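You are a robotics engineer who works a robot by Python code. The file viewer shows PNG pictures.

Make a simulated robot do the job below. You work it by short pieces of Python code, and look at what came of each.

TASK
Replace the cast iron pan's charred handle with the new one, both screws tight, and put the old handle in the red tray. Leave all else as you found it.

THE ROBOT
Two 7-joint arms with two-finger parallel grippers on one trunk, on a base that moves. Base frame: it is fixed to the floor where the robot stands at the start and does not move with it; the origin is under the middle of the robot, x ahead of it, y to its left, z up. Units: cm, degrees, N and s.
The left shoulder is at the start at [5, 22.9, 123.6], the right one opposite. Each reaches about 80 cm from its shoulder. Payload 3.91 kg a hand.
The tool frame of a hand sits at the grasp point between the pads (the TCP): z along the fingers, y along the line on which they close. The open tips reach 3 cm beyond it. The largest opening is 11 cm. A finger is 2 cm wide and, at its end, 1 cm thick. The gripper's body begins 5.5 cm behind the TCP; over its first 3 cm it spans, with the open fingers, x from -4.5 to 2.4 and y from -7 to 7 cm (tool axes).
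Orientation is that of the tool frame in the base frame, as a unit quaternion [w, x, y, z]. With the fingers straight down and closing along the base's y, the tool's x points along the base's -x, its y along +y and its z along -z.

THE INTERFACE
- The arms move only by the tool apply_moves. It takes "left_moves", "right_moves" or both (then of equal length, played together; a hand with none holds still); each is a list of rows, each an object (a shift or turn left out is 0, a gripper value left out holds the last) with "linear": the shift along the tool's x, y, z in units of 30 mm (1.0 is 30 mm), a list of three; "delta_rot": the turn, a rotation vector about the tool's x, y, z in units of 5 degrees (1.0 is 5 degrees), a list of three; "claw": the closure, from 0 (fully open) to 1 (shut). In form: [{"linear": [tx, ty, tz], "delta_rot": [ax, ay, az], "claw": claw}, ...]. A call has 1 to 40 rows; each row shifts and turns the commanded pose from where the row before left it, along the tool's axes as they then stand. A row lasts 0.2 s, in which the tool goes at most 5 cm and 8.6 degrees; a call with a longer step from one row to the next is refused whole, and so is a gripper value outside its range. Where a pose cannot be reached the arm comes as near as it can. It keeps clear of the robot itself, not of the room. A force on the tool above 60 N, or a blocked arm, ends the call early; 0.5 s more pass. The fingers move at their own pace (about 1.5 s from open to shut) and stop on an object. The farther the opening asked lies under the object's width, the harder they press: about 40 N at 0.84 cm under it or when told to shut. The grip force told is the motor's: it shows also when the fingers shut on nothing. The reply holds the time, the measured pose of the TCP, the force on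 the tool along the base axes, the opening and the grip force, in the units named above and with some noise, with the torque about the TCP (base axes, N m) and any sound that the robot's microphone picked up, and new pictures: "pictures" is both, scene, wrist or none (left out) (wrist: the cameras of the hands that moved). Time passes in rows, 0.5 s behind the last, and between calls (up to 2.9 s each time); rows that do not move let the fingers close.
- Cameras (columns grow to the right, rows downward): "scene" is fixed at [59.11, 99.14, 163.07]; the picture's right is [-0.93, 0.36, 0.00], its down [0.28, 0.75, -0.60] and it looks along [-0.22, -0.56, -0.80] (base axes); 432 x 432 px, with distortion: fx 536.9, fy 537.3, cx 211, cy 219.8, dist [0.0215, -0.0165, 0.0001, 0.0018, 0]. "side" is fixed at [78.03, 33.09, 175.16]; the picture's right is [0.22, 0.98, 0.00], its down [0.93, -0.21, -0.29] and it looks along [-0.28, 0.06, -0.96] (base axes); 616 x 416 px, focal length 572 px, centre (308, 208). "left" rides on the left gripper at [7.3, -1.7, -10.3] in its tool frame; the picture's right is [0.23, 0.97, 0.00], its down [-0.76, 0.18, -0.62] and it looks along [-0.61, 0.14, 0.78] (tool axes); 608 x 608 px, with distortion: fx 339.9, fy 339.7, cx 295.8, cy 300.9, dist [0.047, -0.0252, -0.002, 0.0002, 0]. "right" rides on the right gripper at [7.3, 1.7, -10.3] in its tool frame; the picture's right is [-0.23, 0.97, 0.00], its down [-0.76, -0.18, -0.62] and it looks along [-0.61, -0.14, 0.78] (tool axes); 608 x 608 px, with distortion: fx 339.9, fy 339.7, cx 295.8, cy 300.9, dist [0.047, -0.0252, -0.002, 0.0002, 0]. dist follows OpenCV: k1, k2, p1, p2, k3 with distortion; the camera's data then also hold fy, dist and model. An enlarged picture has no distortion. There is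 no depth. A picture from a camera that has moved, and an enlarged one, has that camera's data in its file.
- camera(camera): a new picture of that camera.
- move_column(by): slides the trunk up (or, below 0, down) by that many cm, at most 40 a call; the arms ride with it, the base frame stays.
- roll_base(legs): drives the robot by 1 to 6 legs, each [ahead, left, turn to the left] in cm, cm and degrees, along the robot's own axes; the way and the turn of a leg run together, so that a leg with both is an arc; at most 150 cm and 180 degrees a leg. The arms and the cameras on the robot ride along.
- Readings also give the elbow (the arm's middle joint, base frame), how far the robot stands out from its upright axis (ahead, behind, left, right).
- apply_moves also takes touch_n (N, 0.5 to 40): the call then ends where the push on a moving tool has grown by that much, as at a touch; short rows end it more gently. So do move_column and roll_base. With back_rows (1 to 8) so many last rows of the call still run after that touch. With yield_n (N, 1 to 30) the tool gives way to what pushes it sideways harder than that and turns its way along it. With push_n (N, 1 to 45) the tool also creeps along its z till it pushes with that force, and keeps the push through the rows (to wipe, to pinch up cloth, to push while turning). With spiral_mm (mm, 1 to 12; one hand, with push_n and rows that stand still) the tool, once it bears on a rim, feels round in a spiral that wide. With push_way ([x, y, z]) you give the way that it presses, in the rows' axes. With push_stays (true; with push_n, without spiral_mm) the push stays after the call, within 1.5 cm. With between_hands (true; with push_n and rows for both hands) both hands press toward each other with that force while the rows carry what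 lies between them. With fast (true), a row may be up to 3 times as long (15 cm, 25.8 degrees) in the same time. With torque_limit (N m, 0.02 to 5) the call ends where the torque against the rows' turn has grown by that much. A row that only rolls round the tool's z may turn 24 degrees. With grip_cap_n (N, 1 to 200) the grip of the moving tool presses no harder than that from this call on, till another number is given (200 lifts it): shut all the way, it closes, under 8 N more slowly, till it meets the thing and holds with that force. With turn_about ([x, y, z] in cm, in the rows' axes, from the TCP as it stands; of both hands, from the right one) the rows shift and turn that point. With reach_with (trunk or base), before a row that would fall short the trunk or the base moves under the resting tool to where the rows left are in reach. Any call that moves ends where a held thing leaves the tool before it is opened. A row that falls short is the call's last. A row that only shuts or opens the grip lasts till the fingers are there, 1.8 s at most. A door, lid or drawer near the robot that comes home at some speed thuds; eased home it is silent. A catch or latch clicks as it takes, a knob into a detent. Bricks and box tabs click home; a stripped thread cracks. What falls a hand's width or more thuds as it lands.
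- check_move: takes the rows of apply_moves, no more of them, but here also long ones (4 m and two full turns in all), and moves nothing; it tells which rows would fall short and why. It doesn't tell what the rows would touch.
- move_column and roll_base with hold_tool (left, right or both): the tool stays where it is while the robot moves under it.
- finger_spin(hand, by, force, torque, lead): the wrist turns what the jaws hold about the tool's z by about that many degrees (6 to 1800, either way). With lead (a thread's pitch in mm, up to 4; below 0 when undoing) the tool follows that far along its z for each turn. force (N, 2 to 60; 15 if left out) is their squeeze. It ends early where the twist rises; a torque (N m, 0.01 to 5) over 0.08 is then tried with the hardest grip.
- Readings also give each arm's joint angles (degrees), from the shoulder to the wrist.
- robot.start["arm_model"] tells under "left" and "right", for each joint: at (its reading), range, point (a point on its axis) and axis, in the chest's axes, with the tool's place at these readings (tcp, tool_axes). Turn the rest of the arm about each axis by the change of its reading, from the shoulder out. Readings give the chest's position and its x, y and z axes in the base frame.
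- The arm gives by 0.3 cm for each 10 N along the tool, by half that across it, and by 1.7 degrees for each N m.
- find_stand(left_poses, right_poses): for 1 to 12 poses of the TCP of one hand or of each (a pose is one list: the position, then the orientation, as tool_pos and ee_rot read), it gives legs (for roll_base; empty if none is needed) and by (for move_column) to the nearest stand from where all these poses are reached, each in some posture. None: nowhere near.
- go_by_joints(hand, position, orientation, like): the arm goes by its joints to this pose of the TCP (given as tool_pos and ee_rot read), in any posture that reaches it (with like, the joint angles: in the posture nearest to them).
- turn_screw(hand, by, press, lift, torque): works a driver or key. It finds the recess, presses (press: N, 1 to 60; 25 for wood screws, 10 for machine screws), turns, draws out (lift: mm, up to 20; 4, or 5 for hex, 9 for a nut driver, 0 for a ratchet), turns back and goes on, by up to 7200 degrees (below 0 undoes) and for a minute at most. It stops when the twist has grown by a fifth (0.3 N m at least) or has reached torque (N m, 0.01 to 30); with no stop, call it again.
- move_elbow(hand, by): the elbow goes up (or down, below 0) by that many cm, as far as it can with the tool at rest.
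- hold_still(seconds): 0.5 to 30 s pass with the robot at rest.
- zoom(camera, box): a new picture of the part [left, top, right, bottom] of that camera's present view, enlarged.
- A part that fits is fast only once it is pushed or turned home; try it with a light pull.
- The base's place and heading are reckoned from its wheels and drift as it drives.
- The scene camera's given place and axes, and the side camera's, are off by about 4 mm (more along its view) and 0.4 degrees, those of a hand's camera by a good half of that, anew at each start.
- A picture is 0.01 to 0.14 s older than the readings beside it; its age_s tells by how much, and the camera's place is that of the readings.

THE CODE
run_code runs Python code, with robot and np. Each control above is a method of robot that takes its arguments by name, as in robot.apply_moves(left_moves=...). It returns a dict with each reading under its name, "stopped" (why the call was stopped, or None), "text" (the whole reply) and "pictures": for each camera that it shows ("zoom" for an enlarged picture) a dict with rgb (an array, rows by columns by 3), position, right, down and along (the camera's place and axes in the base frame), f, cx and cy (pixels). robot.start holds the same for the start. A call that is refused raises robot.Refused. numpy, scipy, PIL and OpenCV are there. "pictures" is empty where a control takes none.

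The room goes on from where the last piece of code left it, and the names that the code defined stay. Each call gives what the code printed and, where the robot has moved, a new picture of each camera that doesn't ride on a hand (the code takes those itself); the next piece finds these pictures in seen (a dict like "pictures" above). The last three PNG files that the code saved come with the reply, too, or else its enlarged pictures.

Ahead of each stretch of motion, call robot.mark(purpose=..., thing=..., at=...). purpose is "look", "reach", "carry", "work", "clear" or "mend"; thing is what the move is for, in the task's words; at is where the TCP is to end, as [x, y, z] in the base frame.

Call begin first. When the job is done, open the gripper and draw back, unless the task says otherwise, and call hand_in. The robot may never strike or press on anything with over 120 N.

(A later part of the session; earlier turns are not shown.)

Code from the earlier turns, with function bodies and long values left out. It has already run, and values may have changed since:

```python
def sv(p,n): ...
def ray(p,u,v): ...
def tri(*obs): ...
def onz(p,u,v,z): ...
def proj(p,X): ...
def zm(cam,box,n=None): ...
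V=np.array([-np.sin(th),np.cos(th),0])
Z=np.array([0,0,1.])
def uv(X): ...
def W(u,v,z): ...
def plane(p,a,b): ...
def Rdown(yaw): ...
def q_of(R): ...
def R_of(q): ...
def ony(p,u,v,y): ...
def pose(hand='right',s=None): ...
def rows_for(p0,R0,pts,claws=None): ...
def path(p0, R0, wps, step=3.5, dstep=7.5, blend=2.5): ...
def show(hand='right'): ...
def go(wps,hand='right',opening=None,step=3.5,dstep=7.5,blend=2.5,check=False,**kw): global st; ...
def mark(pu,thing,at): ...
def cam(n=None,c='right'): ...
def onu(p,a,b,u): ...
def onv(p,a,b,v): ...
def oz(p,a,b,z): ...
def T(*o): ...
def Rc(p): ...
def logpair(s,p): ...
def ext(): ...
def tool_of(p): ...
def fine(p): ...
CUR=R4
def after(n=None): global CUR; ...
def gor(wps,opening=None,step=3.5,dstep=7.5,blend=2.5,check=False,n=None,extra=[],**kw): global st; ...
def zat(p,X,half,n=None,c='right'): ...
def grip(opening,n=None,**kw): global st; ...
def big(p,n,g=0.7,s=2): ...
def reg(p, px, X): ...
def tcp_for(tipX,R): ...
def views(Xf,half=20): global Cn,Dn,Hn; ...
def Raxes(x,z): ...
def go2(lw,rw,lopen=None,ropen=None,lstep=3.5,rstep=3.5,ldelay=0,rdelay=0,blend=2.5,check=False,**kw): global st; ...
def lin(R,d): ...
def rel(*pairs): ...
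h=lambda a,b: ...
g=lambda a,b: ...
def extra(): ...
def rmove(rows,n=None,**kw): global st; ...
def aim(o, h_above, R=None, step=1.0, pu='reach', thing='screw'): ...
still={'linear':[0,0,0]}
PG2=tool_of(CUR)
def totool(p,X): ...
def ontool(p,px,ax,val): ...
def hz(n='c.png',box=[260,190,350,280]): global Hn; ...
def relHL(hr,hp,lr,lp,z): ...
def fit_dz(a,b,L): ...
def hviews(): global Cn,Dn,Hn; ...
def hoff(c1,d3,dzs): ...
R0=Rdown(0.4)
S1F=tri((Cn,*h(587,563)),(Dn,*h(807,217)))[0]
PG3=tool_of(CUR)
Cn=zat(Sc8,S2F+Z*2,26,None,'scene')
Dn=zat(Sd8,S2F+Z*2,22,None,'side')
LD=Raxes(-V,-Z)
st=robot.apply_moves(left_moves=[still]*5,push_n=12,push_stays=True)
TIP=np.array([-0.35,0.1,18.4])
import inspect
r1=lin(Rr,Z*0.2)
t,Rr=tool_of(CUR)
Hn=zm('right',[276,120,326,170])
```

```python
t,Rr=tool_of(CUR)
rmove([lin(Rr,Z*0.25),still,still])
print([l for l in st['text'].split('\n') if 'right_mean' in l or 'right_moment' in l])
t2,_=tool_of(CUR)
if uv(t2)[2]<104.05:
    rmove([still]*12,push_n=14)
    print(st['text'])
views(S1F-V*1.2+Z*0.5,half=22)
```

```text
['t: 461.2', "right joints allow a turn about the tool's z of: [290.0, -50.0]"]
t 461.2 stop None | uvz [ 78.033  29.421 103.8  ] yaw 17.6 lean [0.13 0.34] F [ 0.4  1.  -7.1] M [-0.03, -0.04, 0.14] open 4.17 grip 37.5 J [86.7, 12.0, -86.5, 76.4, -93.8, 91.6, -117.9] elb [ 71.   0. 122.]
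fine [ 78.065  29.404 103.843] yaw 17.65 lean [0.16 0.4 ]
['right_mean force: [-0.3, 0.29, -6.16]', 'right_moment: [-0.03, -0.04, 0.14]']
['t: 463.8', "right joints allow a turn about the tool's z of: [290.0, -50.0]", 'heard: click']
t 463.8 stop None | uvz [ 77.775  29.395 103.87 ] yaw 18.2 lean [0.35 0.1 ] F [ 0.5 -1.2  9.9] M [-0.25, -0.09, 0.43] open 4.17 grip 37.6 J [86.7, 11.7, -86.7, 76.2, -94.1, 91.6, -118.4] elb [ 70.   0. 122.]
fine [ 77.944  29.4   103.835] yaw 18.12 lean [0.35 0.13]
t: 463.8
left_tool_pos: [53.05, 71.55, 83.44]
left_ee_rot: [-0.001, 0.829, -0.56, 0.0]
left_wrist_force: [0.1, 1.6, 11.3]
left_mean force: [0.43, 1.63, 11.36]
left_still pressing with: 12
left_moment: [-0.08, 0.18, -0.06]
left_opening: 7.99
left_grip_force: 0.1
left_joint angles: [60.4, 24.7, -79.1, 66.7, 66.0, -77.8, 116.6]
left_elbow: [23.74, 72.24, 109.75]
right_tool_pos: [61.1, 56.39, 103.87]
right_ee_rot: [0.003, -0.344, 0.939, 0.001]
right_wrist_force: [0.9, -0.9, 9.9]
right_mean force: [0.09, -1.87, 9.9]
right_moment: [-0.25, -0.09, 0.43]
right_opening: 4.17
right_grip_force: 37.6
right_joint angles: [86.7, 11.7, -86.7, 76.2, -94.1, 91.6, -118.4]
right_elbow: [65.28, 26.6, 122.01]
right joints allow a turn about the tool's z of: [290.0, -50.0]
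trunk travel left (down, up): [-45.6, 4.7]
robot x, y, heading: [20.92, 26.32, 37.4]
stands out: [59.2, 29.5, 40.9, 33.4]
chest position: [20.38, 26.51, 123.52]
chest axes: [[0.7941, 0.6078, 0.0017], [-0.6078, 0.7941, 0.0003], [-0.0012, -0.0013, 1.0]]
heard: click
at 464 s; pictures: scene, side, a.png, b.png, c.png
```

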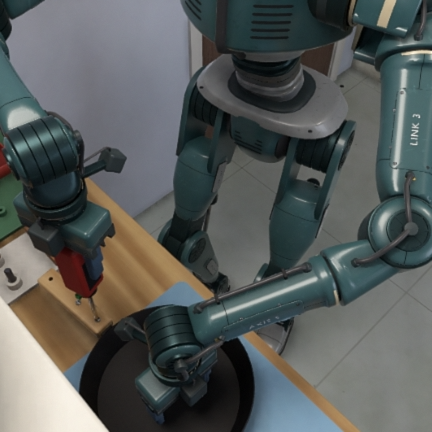

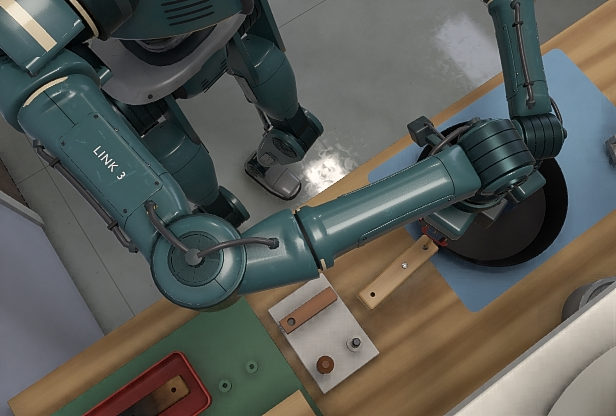

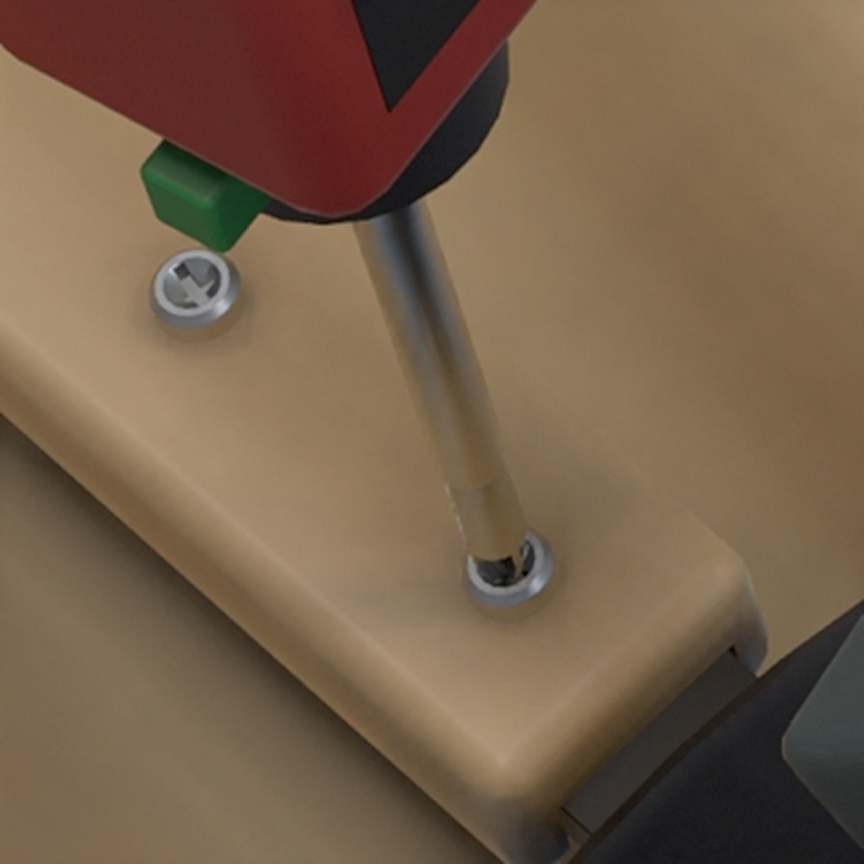

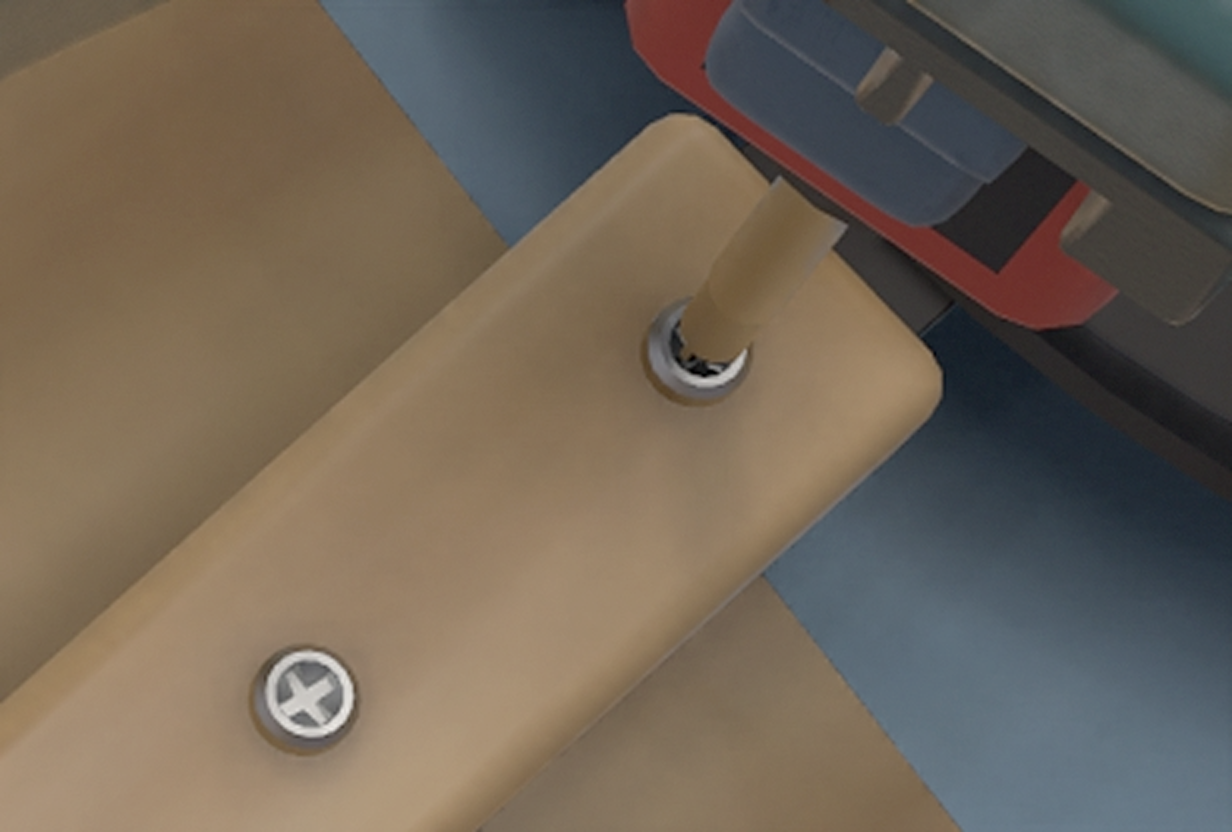

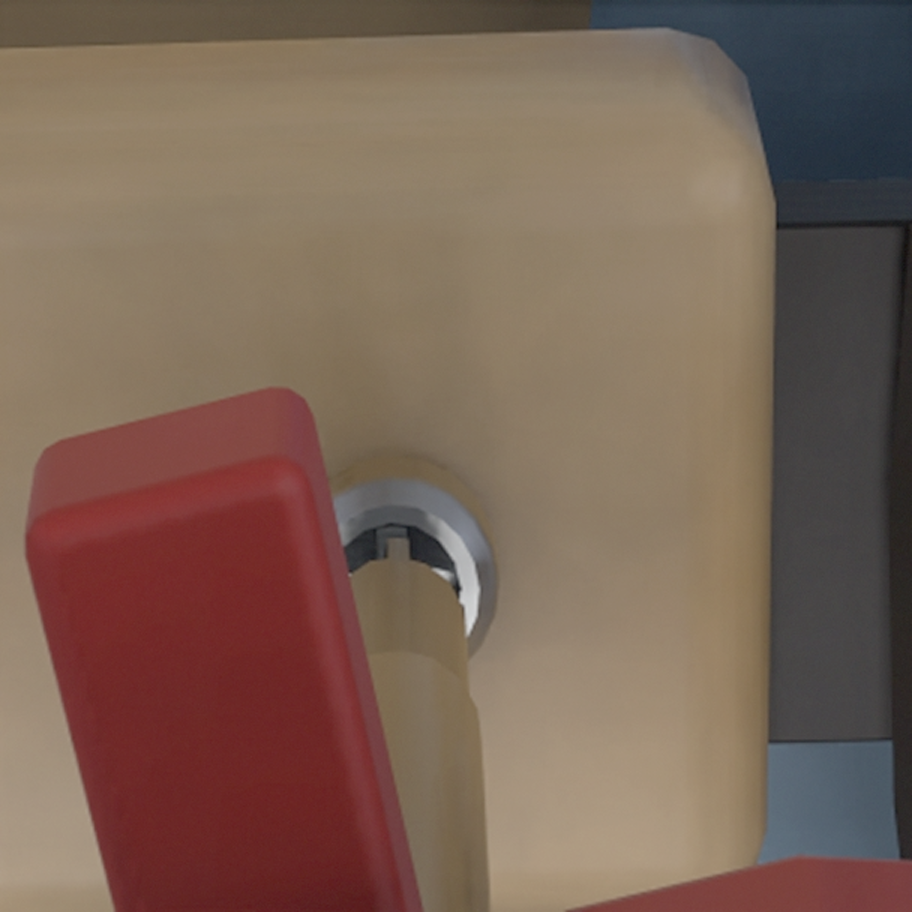

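```python
t,Rr=tool_of(CUR)
mark('clear','screw',t+Z*1.4)
r1=lin(Rr,Z*0.2);r1['delta_rot']=[0,0,-0.2]
rmove([lin(Rr,Z*0.2),r1,lin(Rr,Z*0.3),lin(Rr,Z*0.5),lin(Rr,Z*0.8),lin(Rr,Z*0.8)])
views(S1F-V*1.2+Z*0.5,half=22)
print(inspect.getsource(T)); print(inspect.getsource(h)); print(uv(PG2),uv(PG3))
```

```text
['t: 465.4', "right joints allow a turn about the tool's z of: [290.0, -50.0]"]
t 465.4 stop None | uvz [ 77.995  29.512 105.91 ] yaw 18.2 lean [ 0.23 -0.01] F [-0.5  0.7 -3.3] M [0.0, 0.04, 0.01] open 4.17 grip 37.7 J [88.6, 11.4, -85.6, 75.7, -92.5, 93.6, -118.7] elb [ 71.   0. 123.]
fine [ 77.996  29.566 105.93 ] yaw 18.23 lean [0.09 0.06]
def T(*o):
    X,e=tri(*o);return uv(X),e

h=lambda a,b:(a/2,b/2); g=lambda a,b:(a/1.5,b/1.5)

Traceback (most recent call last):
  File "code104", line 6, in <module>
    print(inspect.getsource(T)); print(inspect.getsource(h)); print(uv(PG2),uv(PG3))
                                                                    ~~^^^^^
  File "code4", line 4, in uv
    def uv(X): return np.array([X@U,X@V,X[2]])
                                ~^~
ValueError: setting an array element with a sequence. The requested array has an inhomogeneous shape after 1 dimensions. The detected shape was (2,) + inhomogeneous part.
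at 465 s; pictures: scene, side, a.png, b.png, c.png
```

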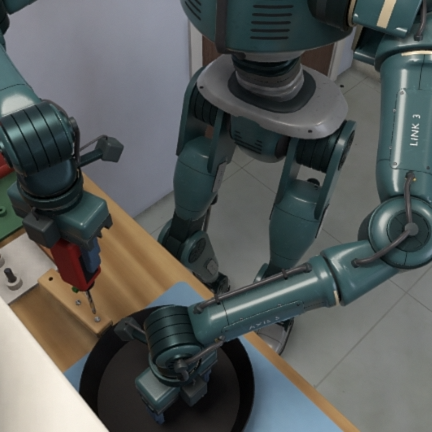

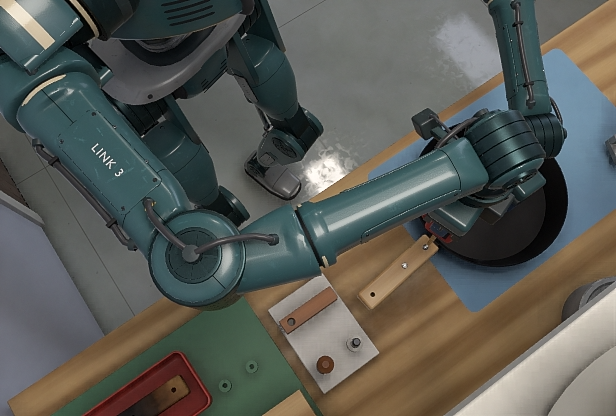

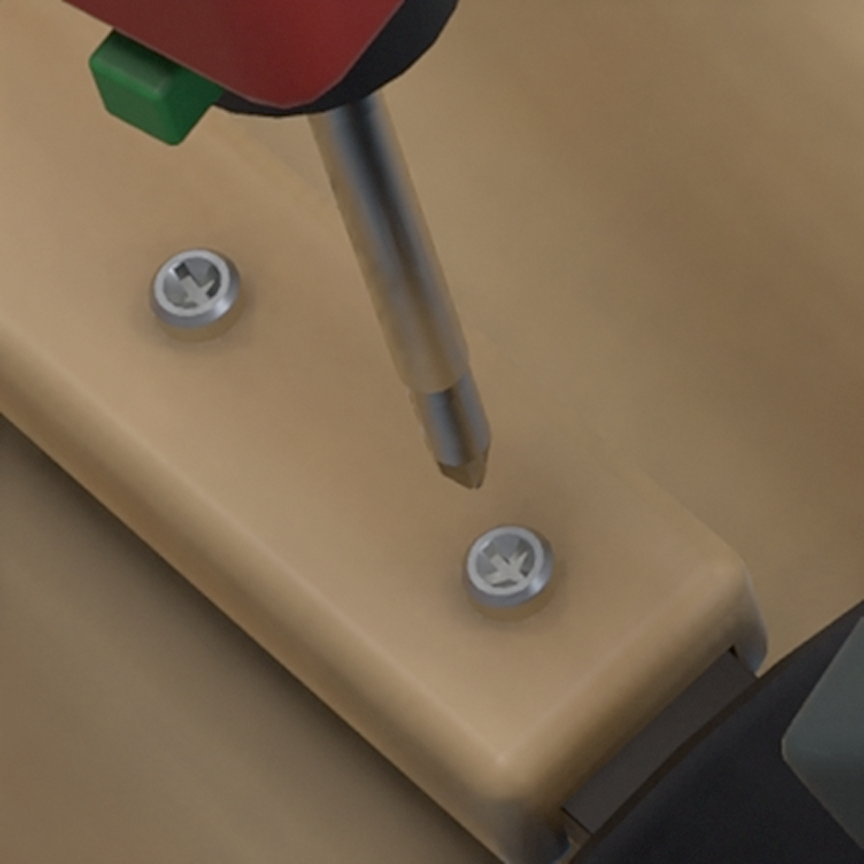

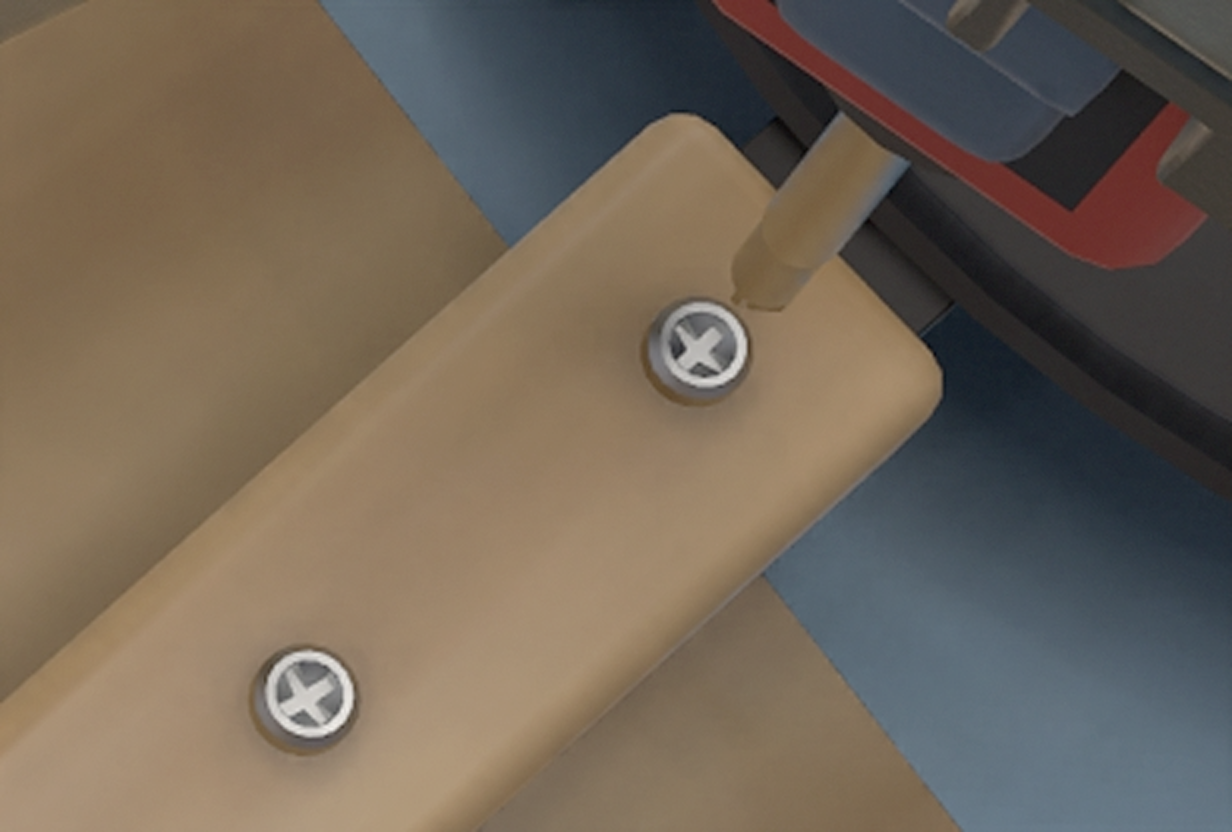

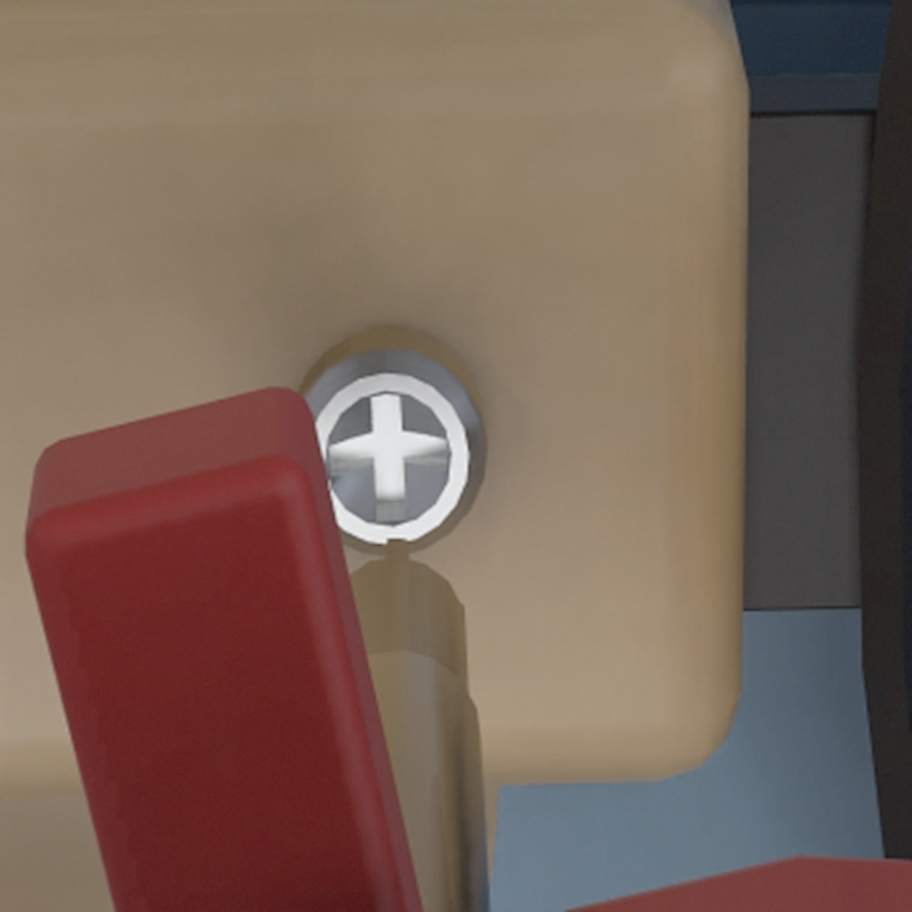

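```python
print('s1',T((Cn,*h(506,563)),(Dn,*h(704,346))))
print('s2',T((Cn,*h(192,284)),(Dn,*h(310,694))))
for P in (PG2,PG3):
    print(type(P), [uv(P[0])], (P[1]*R0.inv()).as_rotvec(degrees=True))
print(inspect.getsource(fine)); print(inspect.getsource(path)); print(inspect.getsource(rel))
pl,Rl=pose('left');print(uv(pl))
t,Rr=tool_of(CUR)
HOME=PG3[0]
lw=[(pl+Z*12,LD),(W(62,56,101),LD)]
rw=[(t+Z*3,Rr),(W(78.5,2,109.5),R0),(HOME+Z*9.5,PG3[1]),(HOME+Z*7,PG3[1])]
go2(lw,rw,check=True)
```

```text
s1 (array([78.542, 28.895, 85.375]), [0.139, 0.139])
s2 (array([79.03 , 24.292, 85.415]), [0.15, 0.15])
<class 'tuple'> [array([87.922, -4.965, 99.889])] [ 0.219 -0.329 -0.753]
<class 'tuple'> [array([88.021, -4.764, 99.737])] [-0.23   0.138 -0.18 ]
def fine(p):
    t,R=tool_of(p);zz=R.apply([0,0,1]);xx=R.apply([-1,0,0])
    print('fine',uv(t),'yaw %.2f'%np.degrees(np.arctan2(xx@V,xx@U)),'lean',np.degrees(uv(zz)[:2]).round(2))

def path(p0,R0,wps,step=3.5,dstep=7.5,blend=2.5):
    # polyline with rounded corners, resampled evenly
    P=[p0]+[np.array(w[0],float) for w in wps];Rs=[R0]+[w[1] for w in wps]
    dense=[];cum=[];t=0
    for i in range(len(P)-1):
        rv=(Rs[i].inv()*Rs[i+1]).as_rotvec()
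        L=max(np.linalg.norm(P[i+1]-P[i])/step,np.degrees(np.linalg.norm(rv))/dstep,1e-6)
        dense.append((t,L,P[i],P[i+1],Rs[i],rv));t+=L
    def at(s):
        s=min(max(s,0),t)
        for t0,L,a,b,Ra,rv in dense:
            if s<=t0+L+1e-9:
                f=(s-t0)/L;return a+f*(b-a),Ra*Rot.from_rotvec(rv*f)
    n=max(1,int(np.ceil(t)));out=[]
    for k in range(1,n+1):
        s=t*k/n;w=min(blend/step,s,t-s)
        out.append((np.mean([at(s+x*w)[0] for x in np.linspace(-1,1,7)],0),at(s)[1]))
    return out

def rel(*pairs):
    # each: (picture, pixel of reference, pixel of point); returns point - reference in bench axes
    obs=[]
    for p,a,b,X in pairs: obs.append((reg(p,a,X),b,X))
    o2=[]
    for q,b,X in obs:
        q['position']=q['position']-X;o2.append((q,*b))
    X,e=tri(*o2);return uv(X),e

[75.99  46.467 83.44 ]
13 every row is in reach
at 465 s; pictures: scene, side
```

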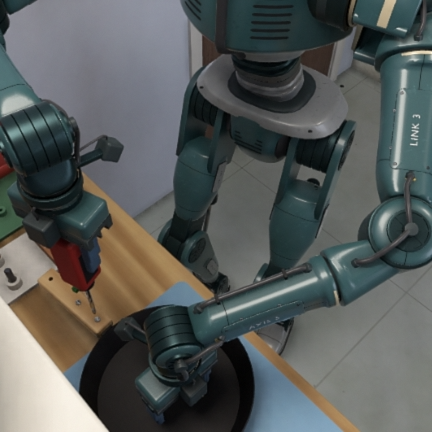

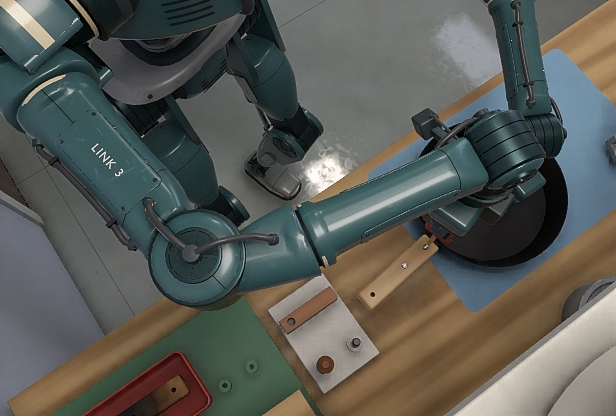

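```python
HOME=W(87.95,-4.9,99.85)
lw=[(pl+Z*12,LD),(W(62,56,101),LD)]
rw=[(t+Z*3,Rr),(W(78.5,2,109.5),R0),(HOME+Z*9.5,R0),(HOME+Z*6.8,R0)]
mark('carry','electric screwdriver',HOME+Z*6.8)
go2(lw,rw,ldelay=4,rstep=3.0,lstep=3.0)
Hn=zm('right',[276,120,326,170]);big(Hn,'c.png',0.6,1.5)
H2=zm('right',[200,50,400,250]);big(H2,'b.png',0.7,1.5)
big(CUR,'a.png',0.8,1.5)
```

```text
t 469.0 stop None | uvz [ 61.719  56.073 100.59 ] yaw 90.0 lean [-0.03 -0.16] F [ 0.1 -0.6 -0.4] M [-0.01, -0.02, -0.01] open 7.98 grip 0.0 J [66.0, 62.1, -68.2, 111.2, 80.1, -94.2, 121.2] elb [ 35.  70. 118.]
t 469.0 stop None | uvz [ 88.054  -5.118 106.44 ] yaw 0.7 lean [-0.15 -0.2 ] F [ 0.1 -0.8 -2.8] M [0.01, 0.02, -0.02] open 4.17 grip 37.8 J [87.4, 57.5, -82.8, 83.1, -91.9, 95.0, -139.8] elb [ 64. -23. 123.]
fine [ 88.079  -4.977 106.309] yaw 0.78 lean [-0.15  0.02]
at 469 s; pictures: scene, side, c.png, b.png, a.png
```

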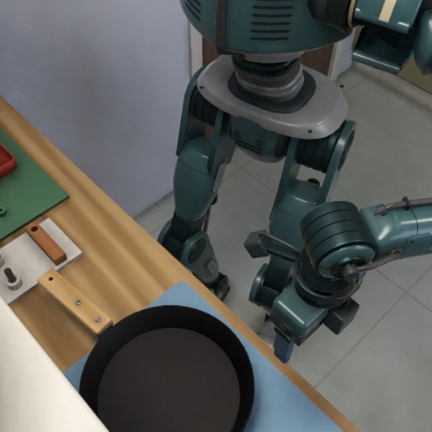

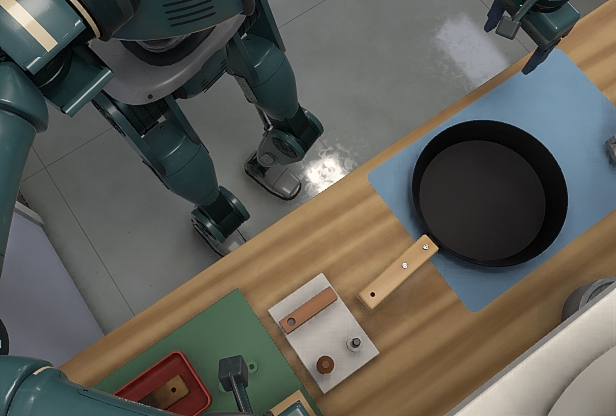

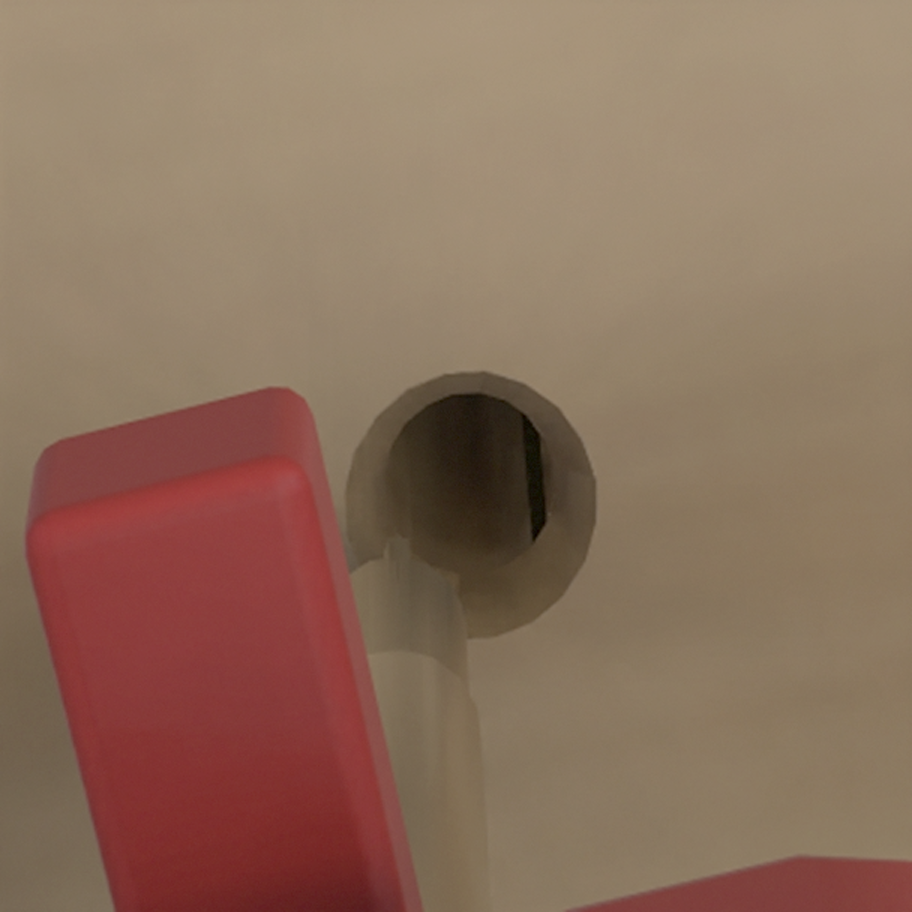

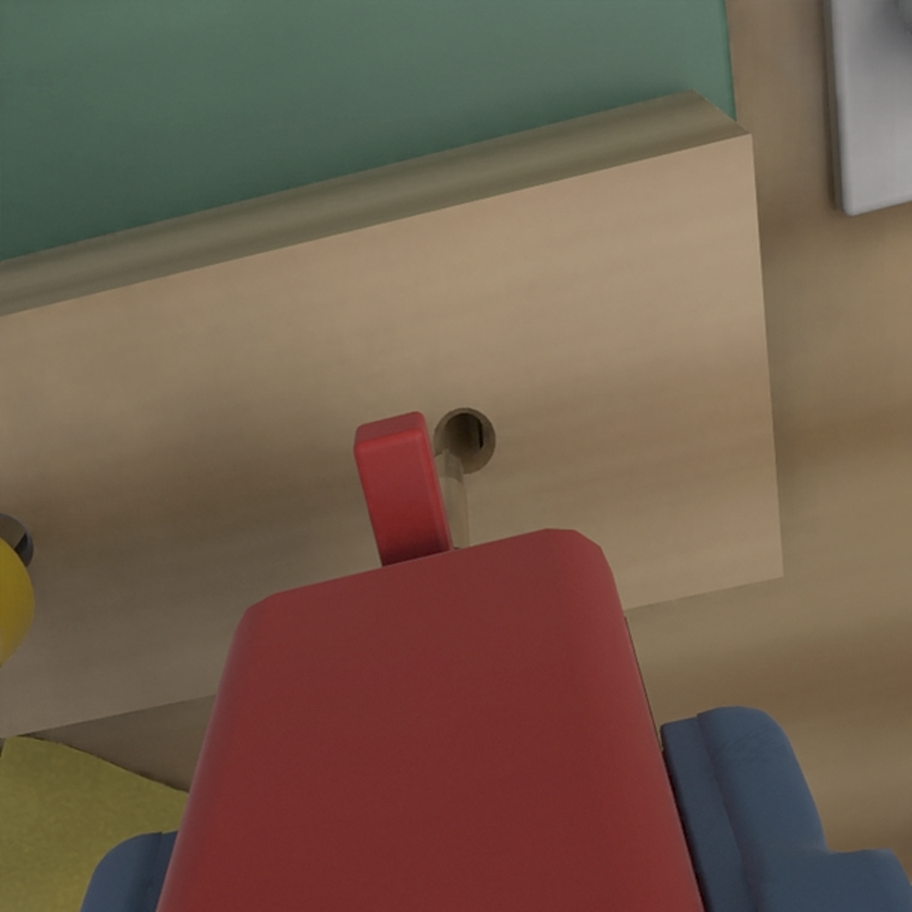

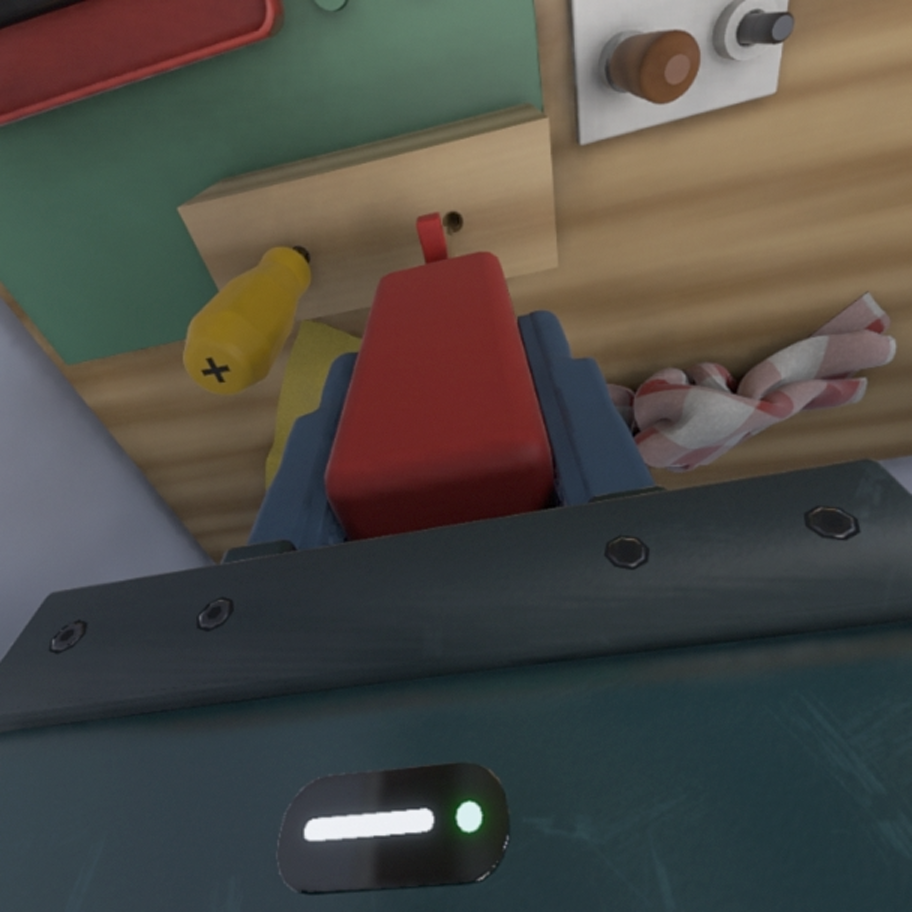

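```python
def ray_(p,x,y):
    d=np.array(p['along'])+np.array(p['right'])*(x-p['cx'])/p['f']+np.array(p['down'])*(y-p['cy'])/p['f']
    return np.array(p['position']),d
def onz(p,x,y,z):
    o,d=ray_(p,x,y);return o+d*(z-o[2])/d[2]
t,Rr=tool_of(CUR);tip=t+Rr.apply(TIP);print('TIP',TIP,uv(tip))
tp=onz(Hn,*g(397,582),tip[2]);print(uv(tp))
for hh in (0.3,0.45,0.6,0.8):
    print(hh,uv(tp-onz(Hn,*g(472,505),tip[2]-hh)))
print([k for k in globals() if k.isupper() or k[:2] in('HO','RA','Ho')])
```

```text
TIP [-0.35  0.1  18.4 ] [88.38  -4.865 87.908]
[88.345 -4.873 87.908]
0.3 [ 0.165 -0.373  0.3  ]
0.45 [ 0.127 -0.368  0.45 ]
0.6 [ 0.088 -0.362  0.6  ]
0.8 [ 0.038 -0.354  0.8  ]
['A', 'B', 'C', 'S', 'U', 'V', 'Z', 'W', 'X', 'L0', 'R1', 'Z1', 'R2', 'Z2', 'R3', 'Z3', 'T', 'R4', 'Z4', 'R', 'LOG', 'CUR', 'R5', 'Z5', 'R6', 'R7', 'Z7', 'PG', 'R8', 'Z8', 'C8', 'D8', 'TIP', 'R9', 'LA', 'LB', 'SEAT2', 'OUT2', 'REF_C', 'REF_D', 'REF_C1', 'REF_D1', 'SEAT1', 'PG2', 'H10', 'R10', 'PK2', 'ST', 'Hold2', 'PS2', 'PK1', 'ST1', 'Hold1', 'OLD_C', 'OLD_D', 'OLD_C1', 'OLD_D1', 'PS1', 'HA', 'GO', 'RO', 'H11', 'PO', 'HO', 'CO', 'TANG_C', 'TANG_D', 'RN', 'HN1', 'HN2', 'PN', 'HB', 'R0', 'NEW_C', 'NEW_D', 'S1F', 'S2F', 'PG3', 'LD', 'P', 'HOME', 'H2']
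at 469 s; pictures: none, as the robot has not moved
```

```python
mark('carry','electric screwdriver',W(87.97,-4.62,99.85))
d=W(-0.10,0.36,0)
rmove([lin(Rr,d*0.7-Z*0.1),lin(Rr,d*0.3-Z*0.25),still])
Hn=zm('right',[276,120,326,170]);big(Hn,'c.png',0.6,1.5)
```

```text
['t: 470.4', "right joints allow a turn about the tool's z of: [310.0, -30.0]"]
t 470.4 stop None | uvz [ 87.989  -4.585 106.09 ] yaw 0.7 lean [-0.15 -0.2 ] F [-1.1  0.9 -3.9] M [0.01, 0.0, 0.0] open 4.17 grip 38.0 J [87.0, 57.3, -82.8, 83.5, -92.1, 94.6, -139.2] elb [ 64. -23. 123.]
fine [ 88.009  -4.62  105.916] yaw 0.73 lean [-0.14 -0.09]
at 470 s; pictures: scene, side, c.png
```

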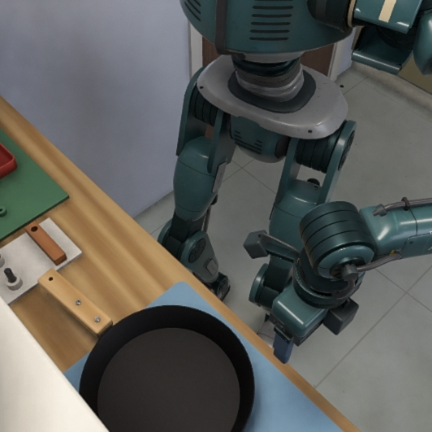

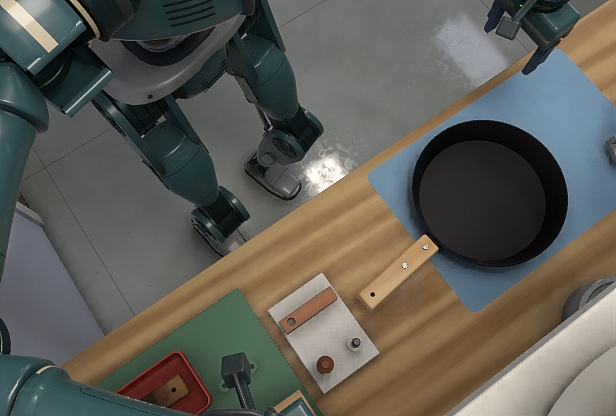

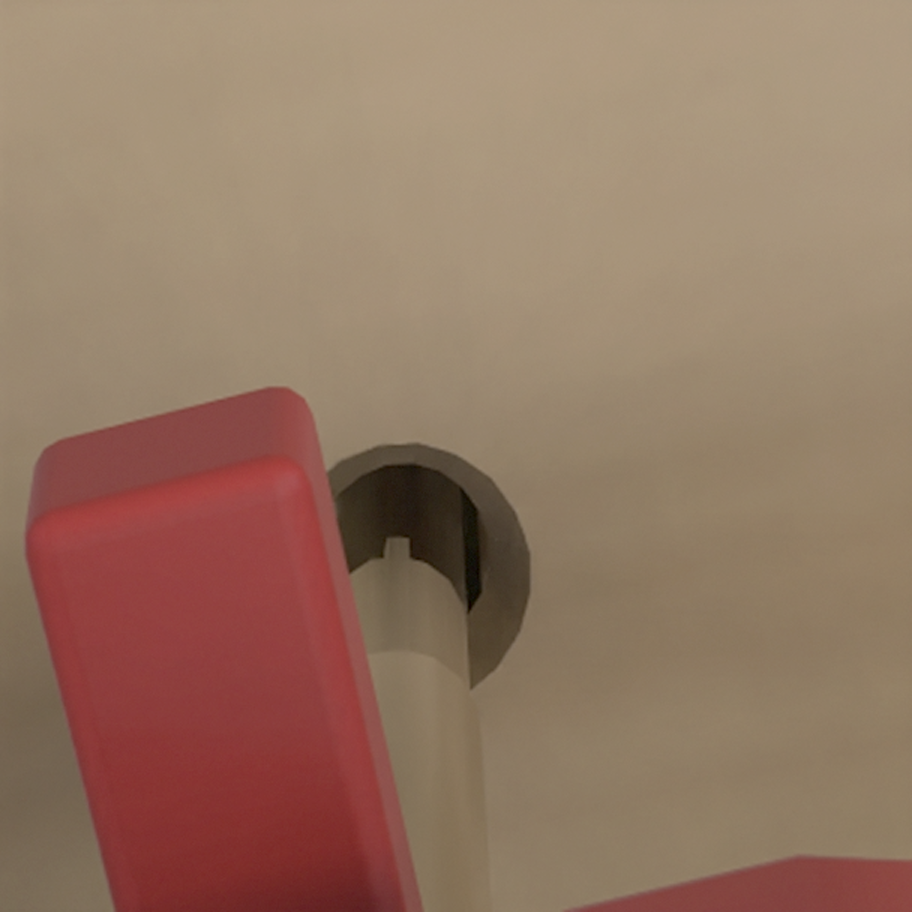

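```python
t,Rr=tool_of(CUR)
rows=[lin(Rr,W(0,0.03,-0.3)),lin(Rr,-Z*0.3),lin(Rr,-Z*0.3)]+[lin(Rr,-Z*0.5)]*10+[lin(Rr,-Z*0.2)]*3
rmove(rows,touch_n=4)
Hn=zm('right',[276,120,326,170]);big(Hn,'c.png',0.6,1.5)
```

```text
['t: 473.8', "right joints allow a turn about the tool's z of: [310.0, -30.0]"]
t 473.8 stop None | uvz [88.091 -4.68  99.75 ] yaw 0.7 lean [-0.02 -0.11] F [-0.4 -0.6  0.1] M [-0.01, 0.06, 0.02] open 4.17 grip 37.6 J [80.4, 57.1, -84.5, 83.0, -94.8, 86.9, -139.4] elb [ 64. -23. 121.]
fine [87.904 -4.626 99.808] yaw 0.65 lean [-0.1  -0.02]
at 474 s; pictures: scene, side, c.png
```

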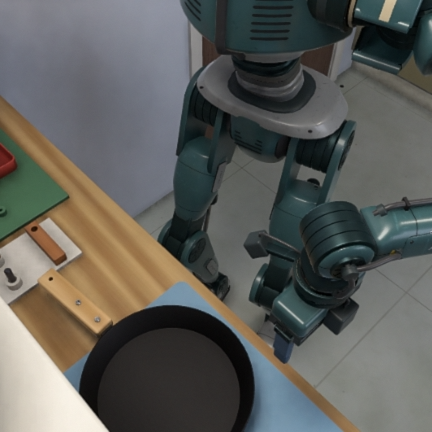

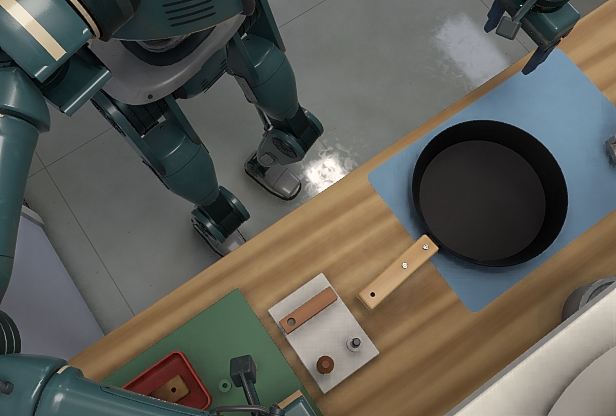

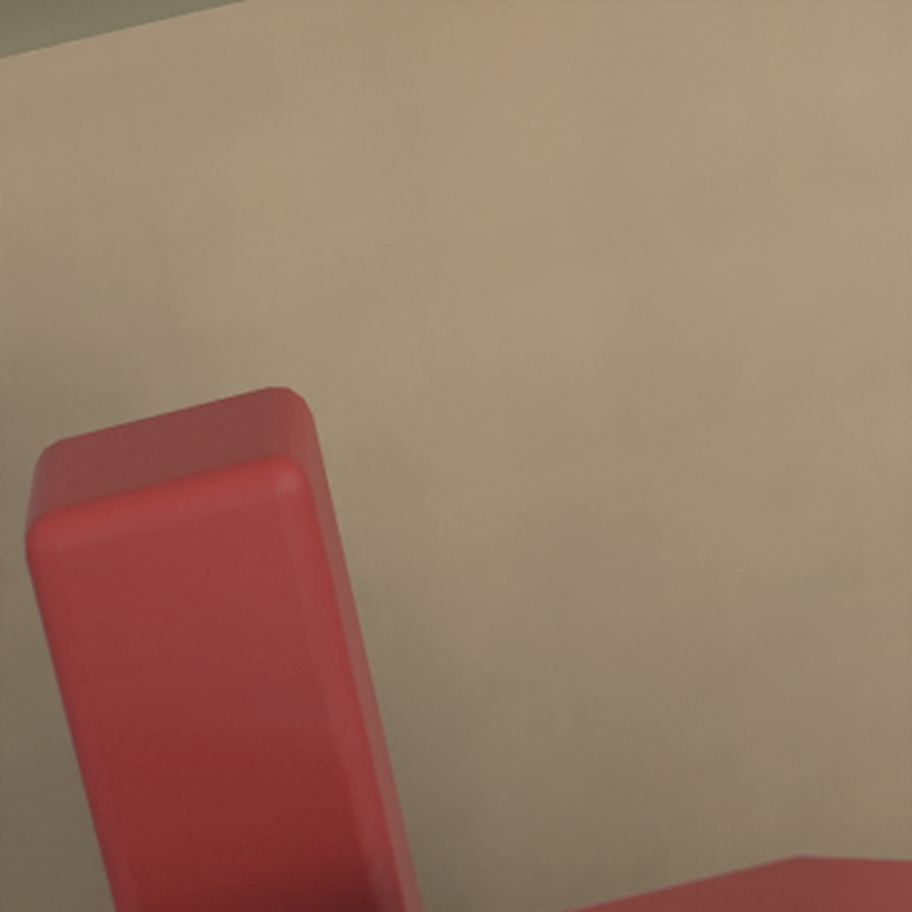

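```python
t,Rr=tool_of(CUR)
END=W(68,-6,110.5)
wp=[(t+Z*10.5,Rr),(END,R0)]
gor(wp,check=True,blend=1.5)
mark('clear','electric screwdriver',END)
gor_rows=None
grip(6)
big(CUR,'a.png',0.8,1.5)
print(uv(tool_of(CUR)[0]))
```

```text
9 every row is in reach
t 474.4 stop None | uvz [87.984 -4.626 99.59 ] yaw 0.7 lean [-0.02 -0.11] F [-1.1 -0.2 -0.2] M [0.0, 0.01, 0.03] open 5.96 grip 0.0 J [80.2, 57.0, -84.6, 83.0, -94.9, 86.6, -139.4] elb [ 64. -23. 120.]
fine [88.003 -4.595 99.583] yaw 0.59 lean [-0.08 -0.12]
[88.003 -4.595 99.583]
at 474 s; pictures: scene, side, a.png
```

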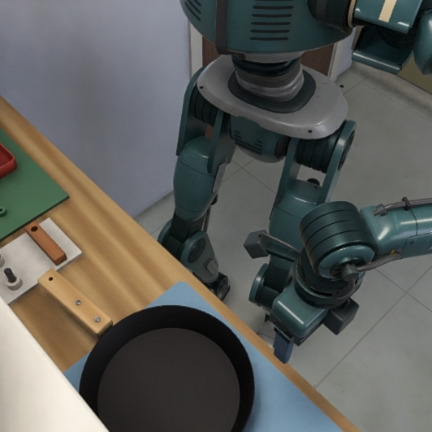

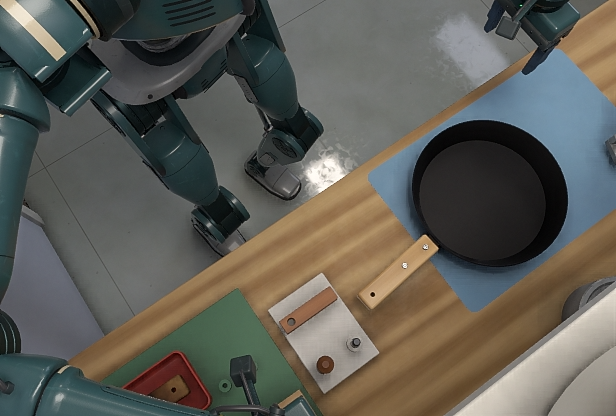

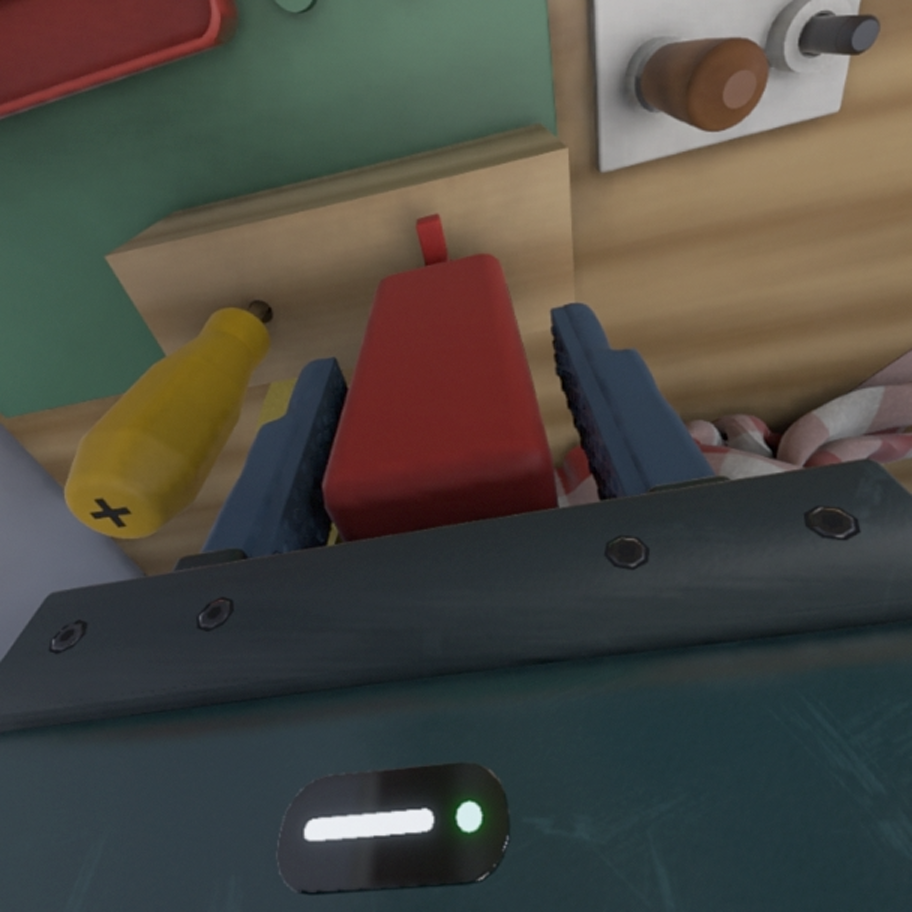

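```python
t,Rr=tool_of(CUR)
END=W(72,-5,110.5)
mark('clear','electric screwdriver',END)
gor([(t+Z*10.5,Rr),(END,R0)],blend=1.5,step=3.0)
extra()
big(CUR,'a.png',0.8,1.5)
Zs=zm('side',[60,290,260,416]);big(Zs,'b.png',s=2)
Zp=zm('side',[330,190,490,320]);big(Zp,'c.png',s=2)
```

```text
t 476.7 stop None | uvz [ 71.914  -4.972 110.42 ] yaw 0.6 lean [0. 0.] F [ 0.9 -1.   0.4] M [-0.01, 0.01, -0.01] open 5.96 grip 0.0 J [90.2, 77.2, -78.1, 123.3, -83.3, 100.0, -118.6] elb [ 56. -30. 124.]
fine [ 71.89   -5.035 110.456] yaw 0.59 lean [ 0.05 -0.02]
['t: 476.7', "right joints allow a turn about the tool's z of: [290.0, -50.0]"]
at 477 s; pictures: scene, side, a.png, b.png, c.png
```

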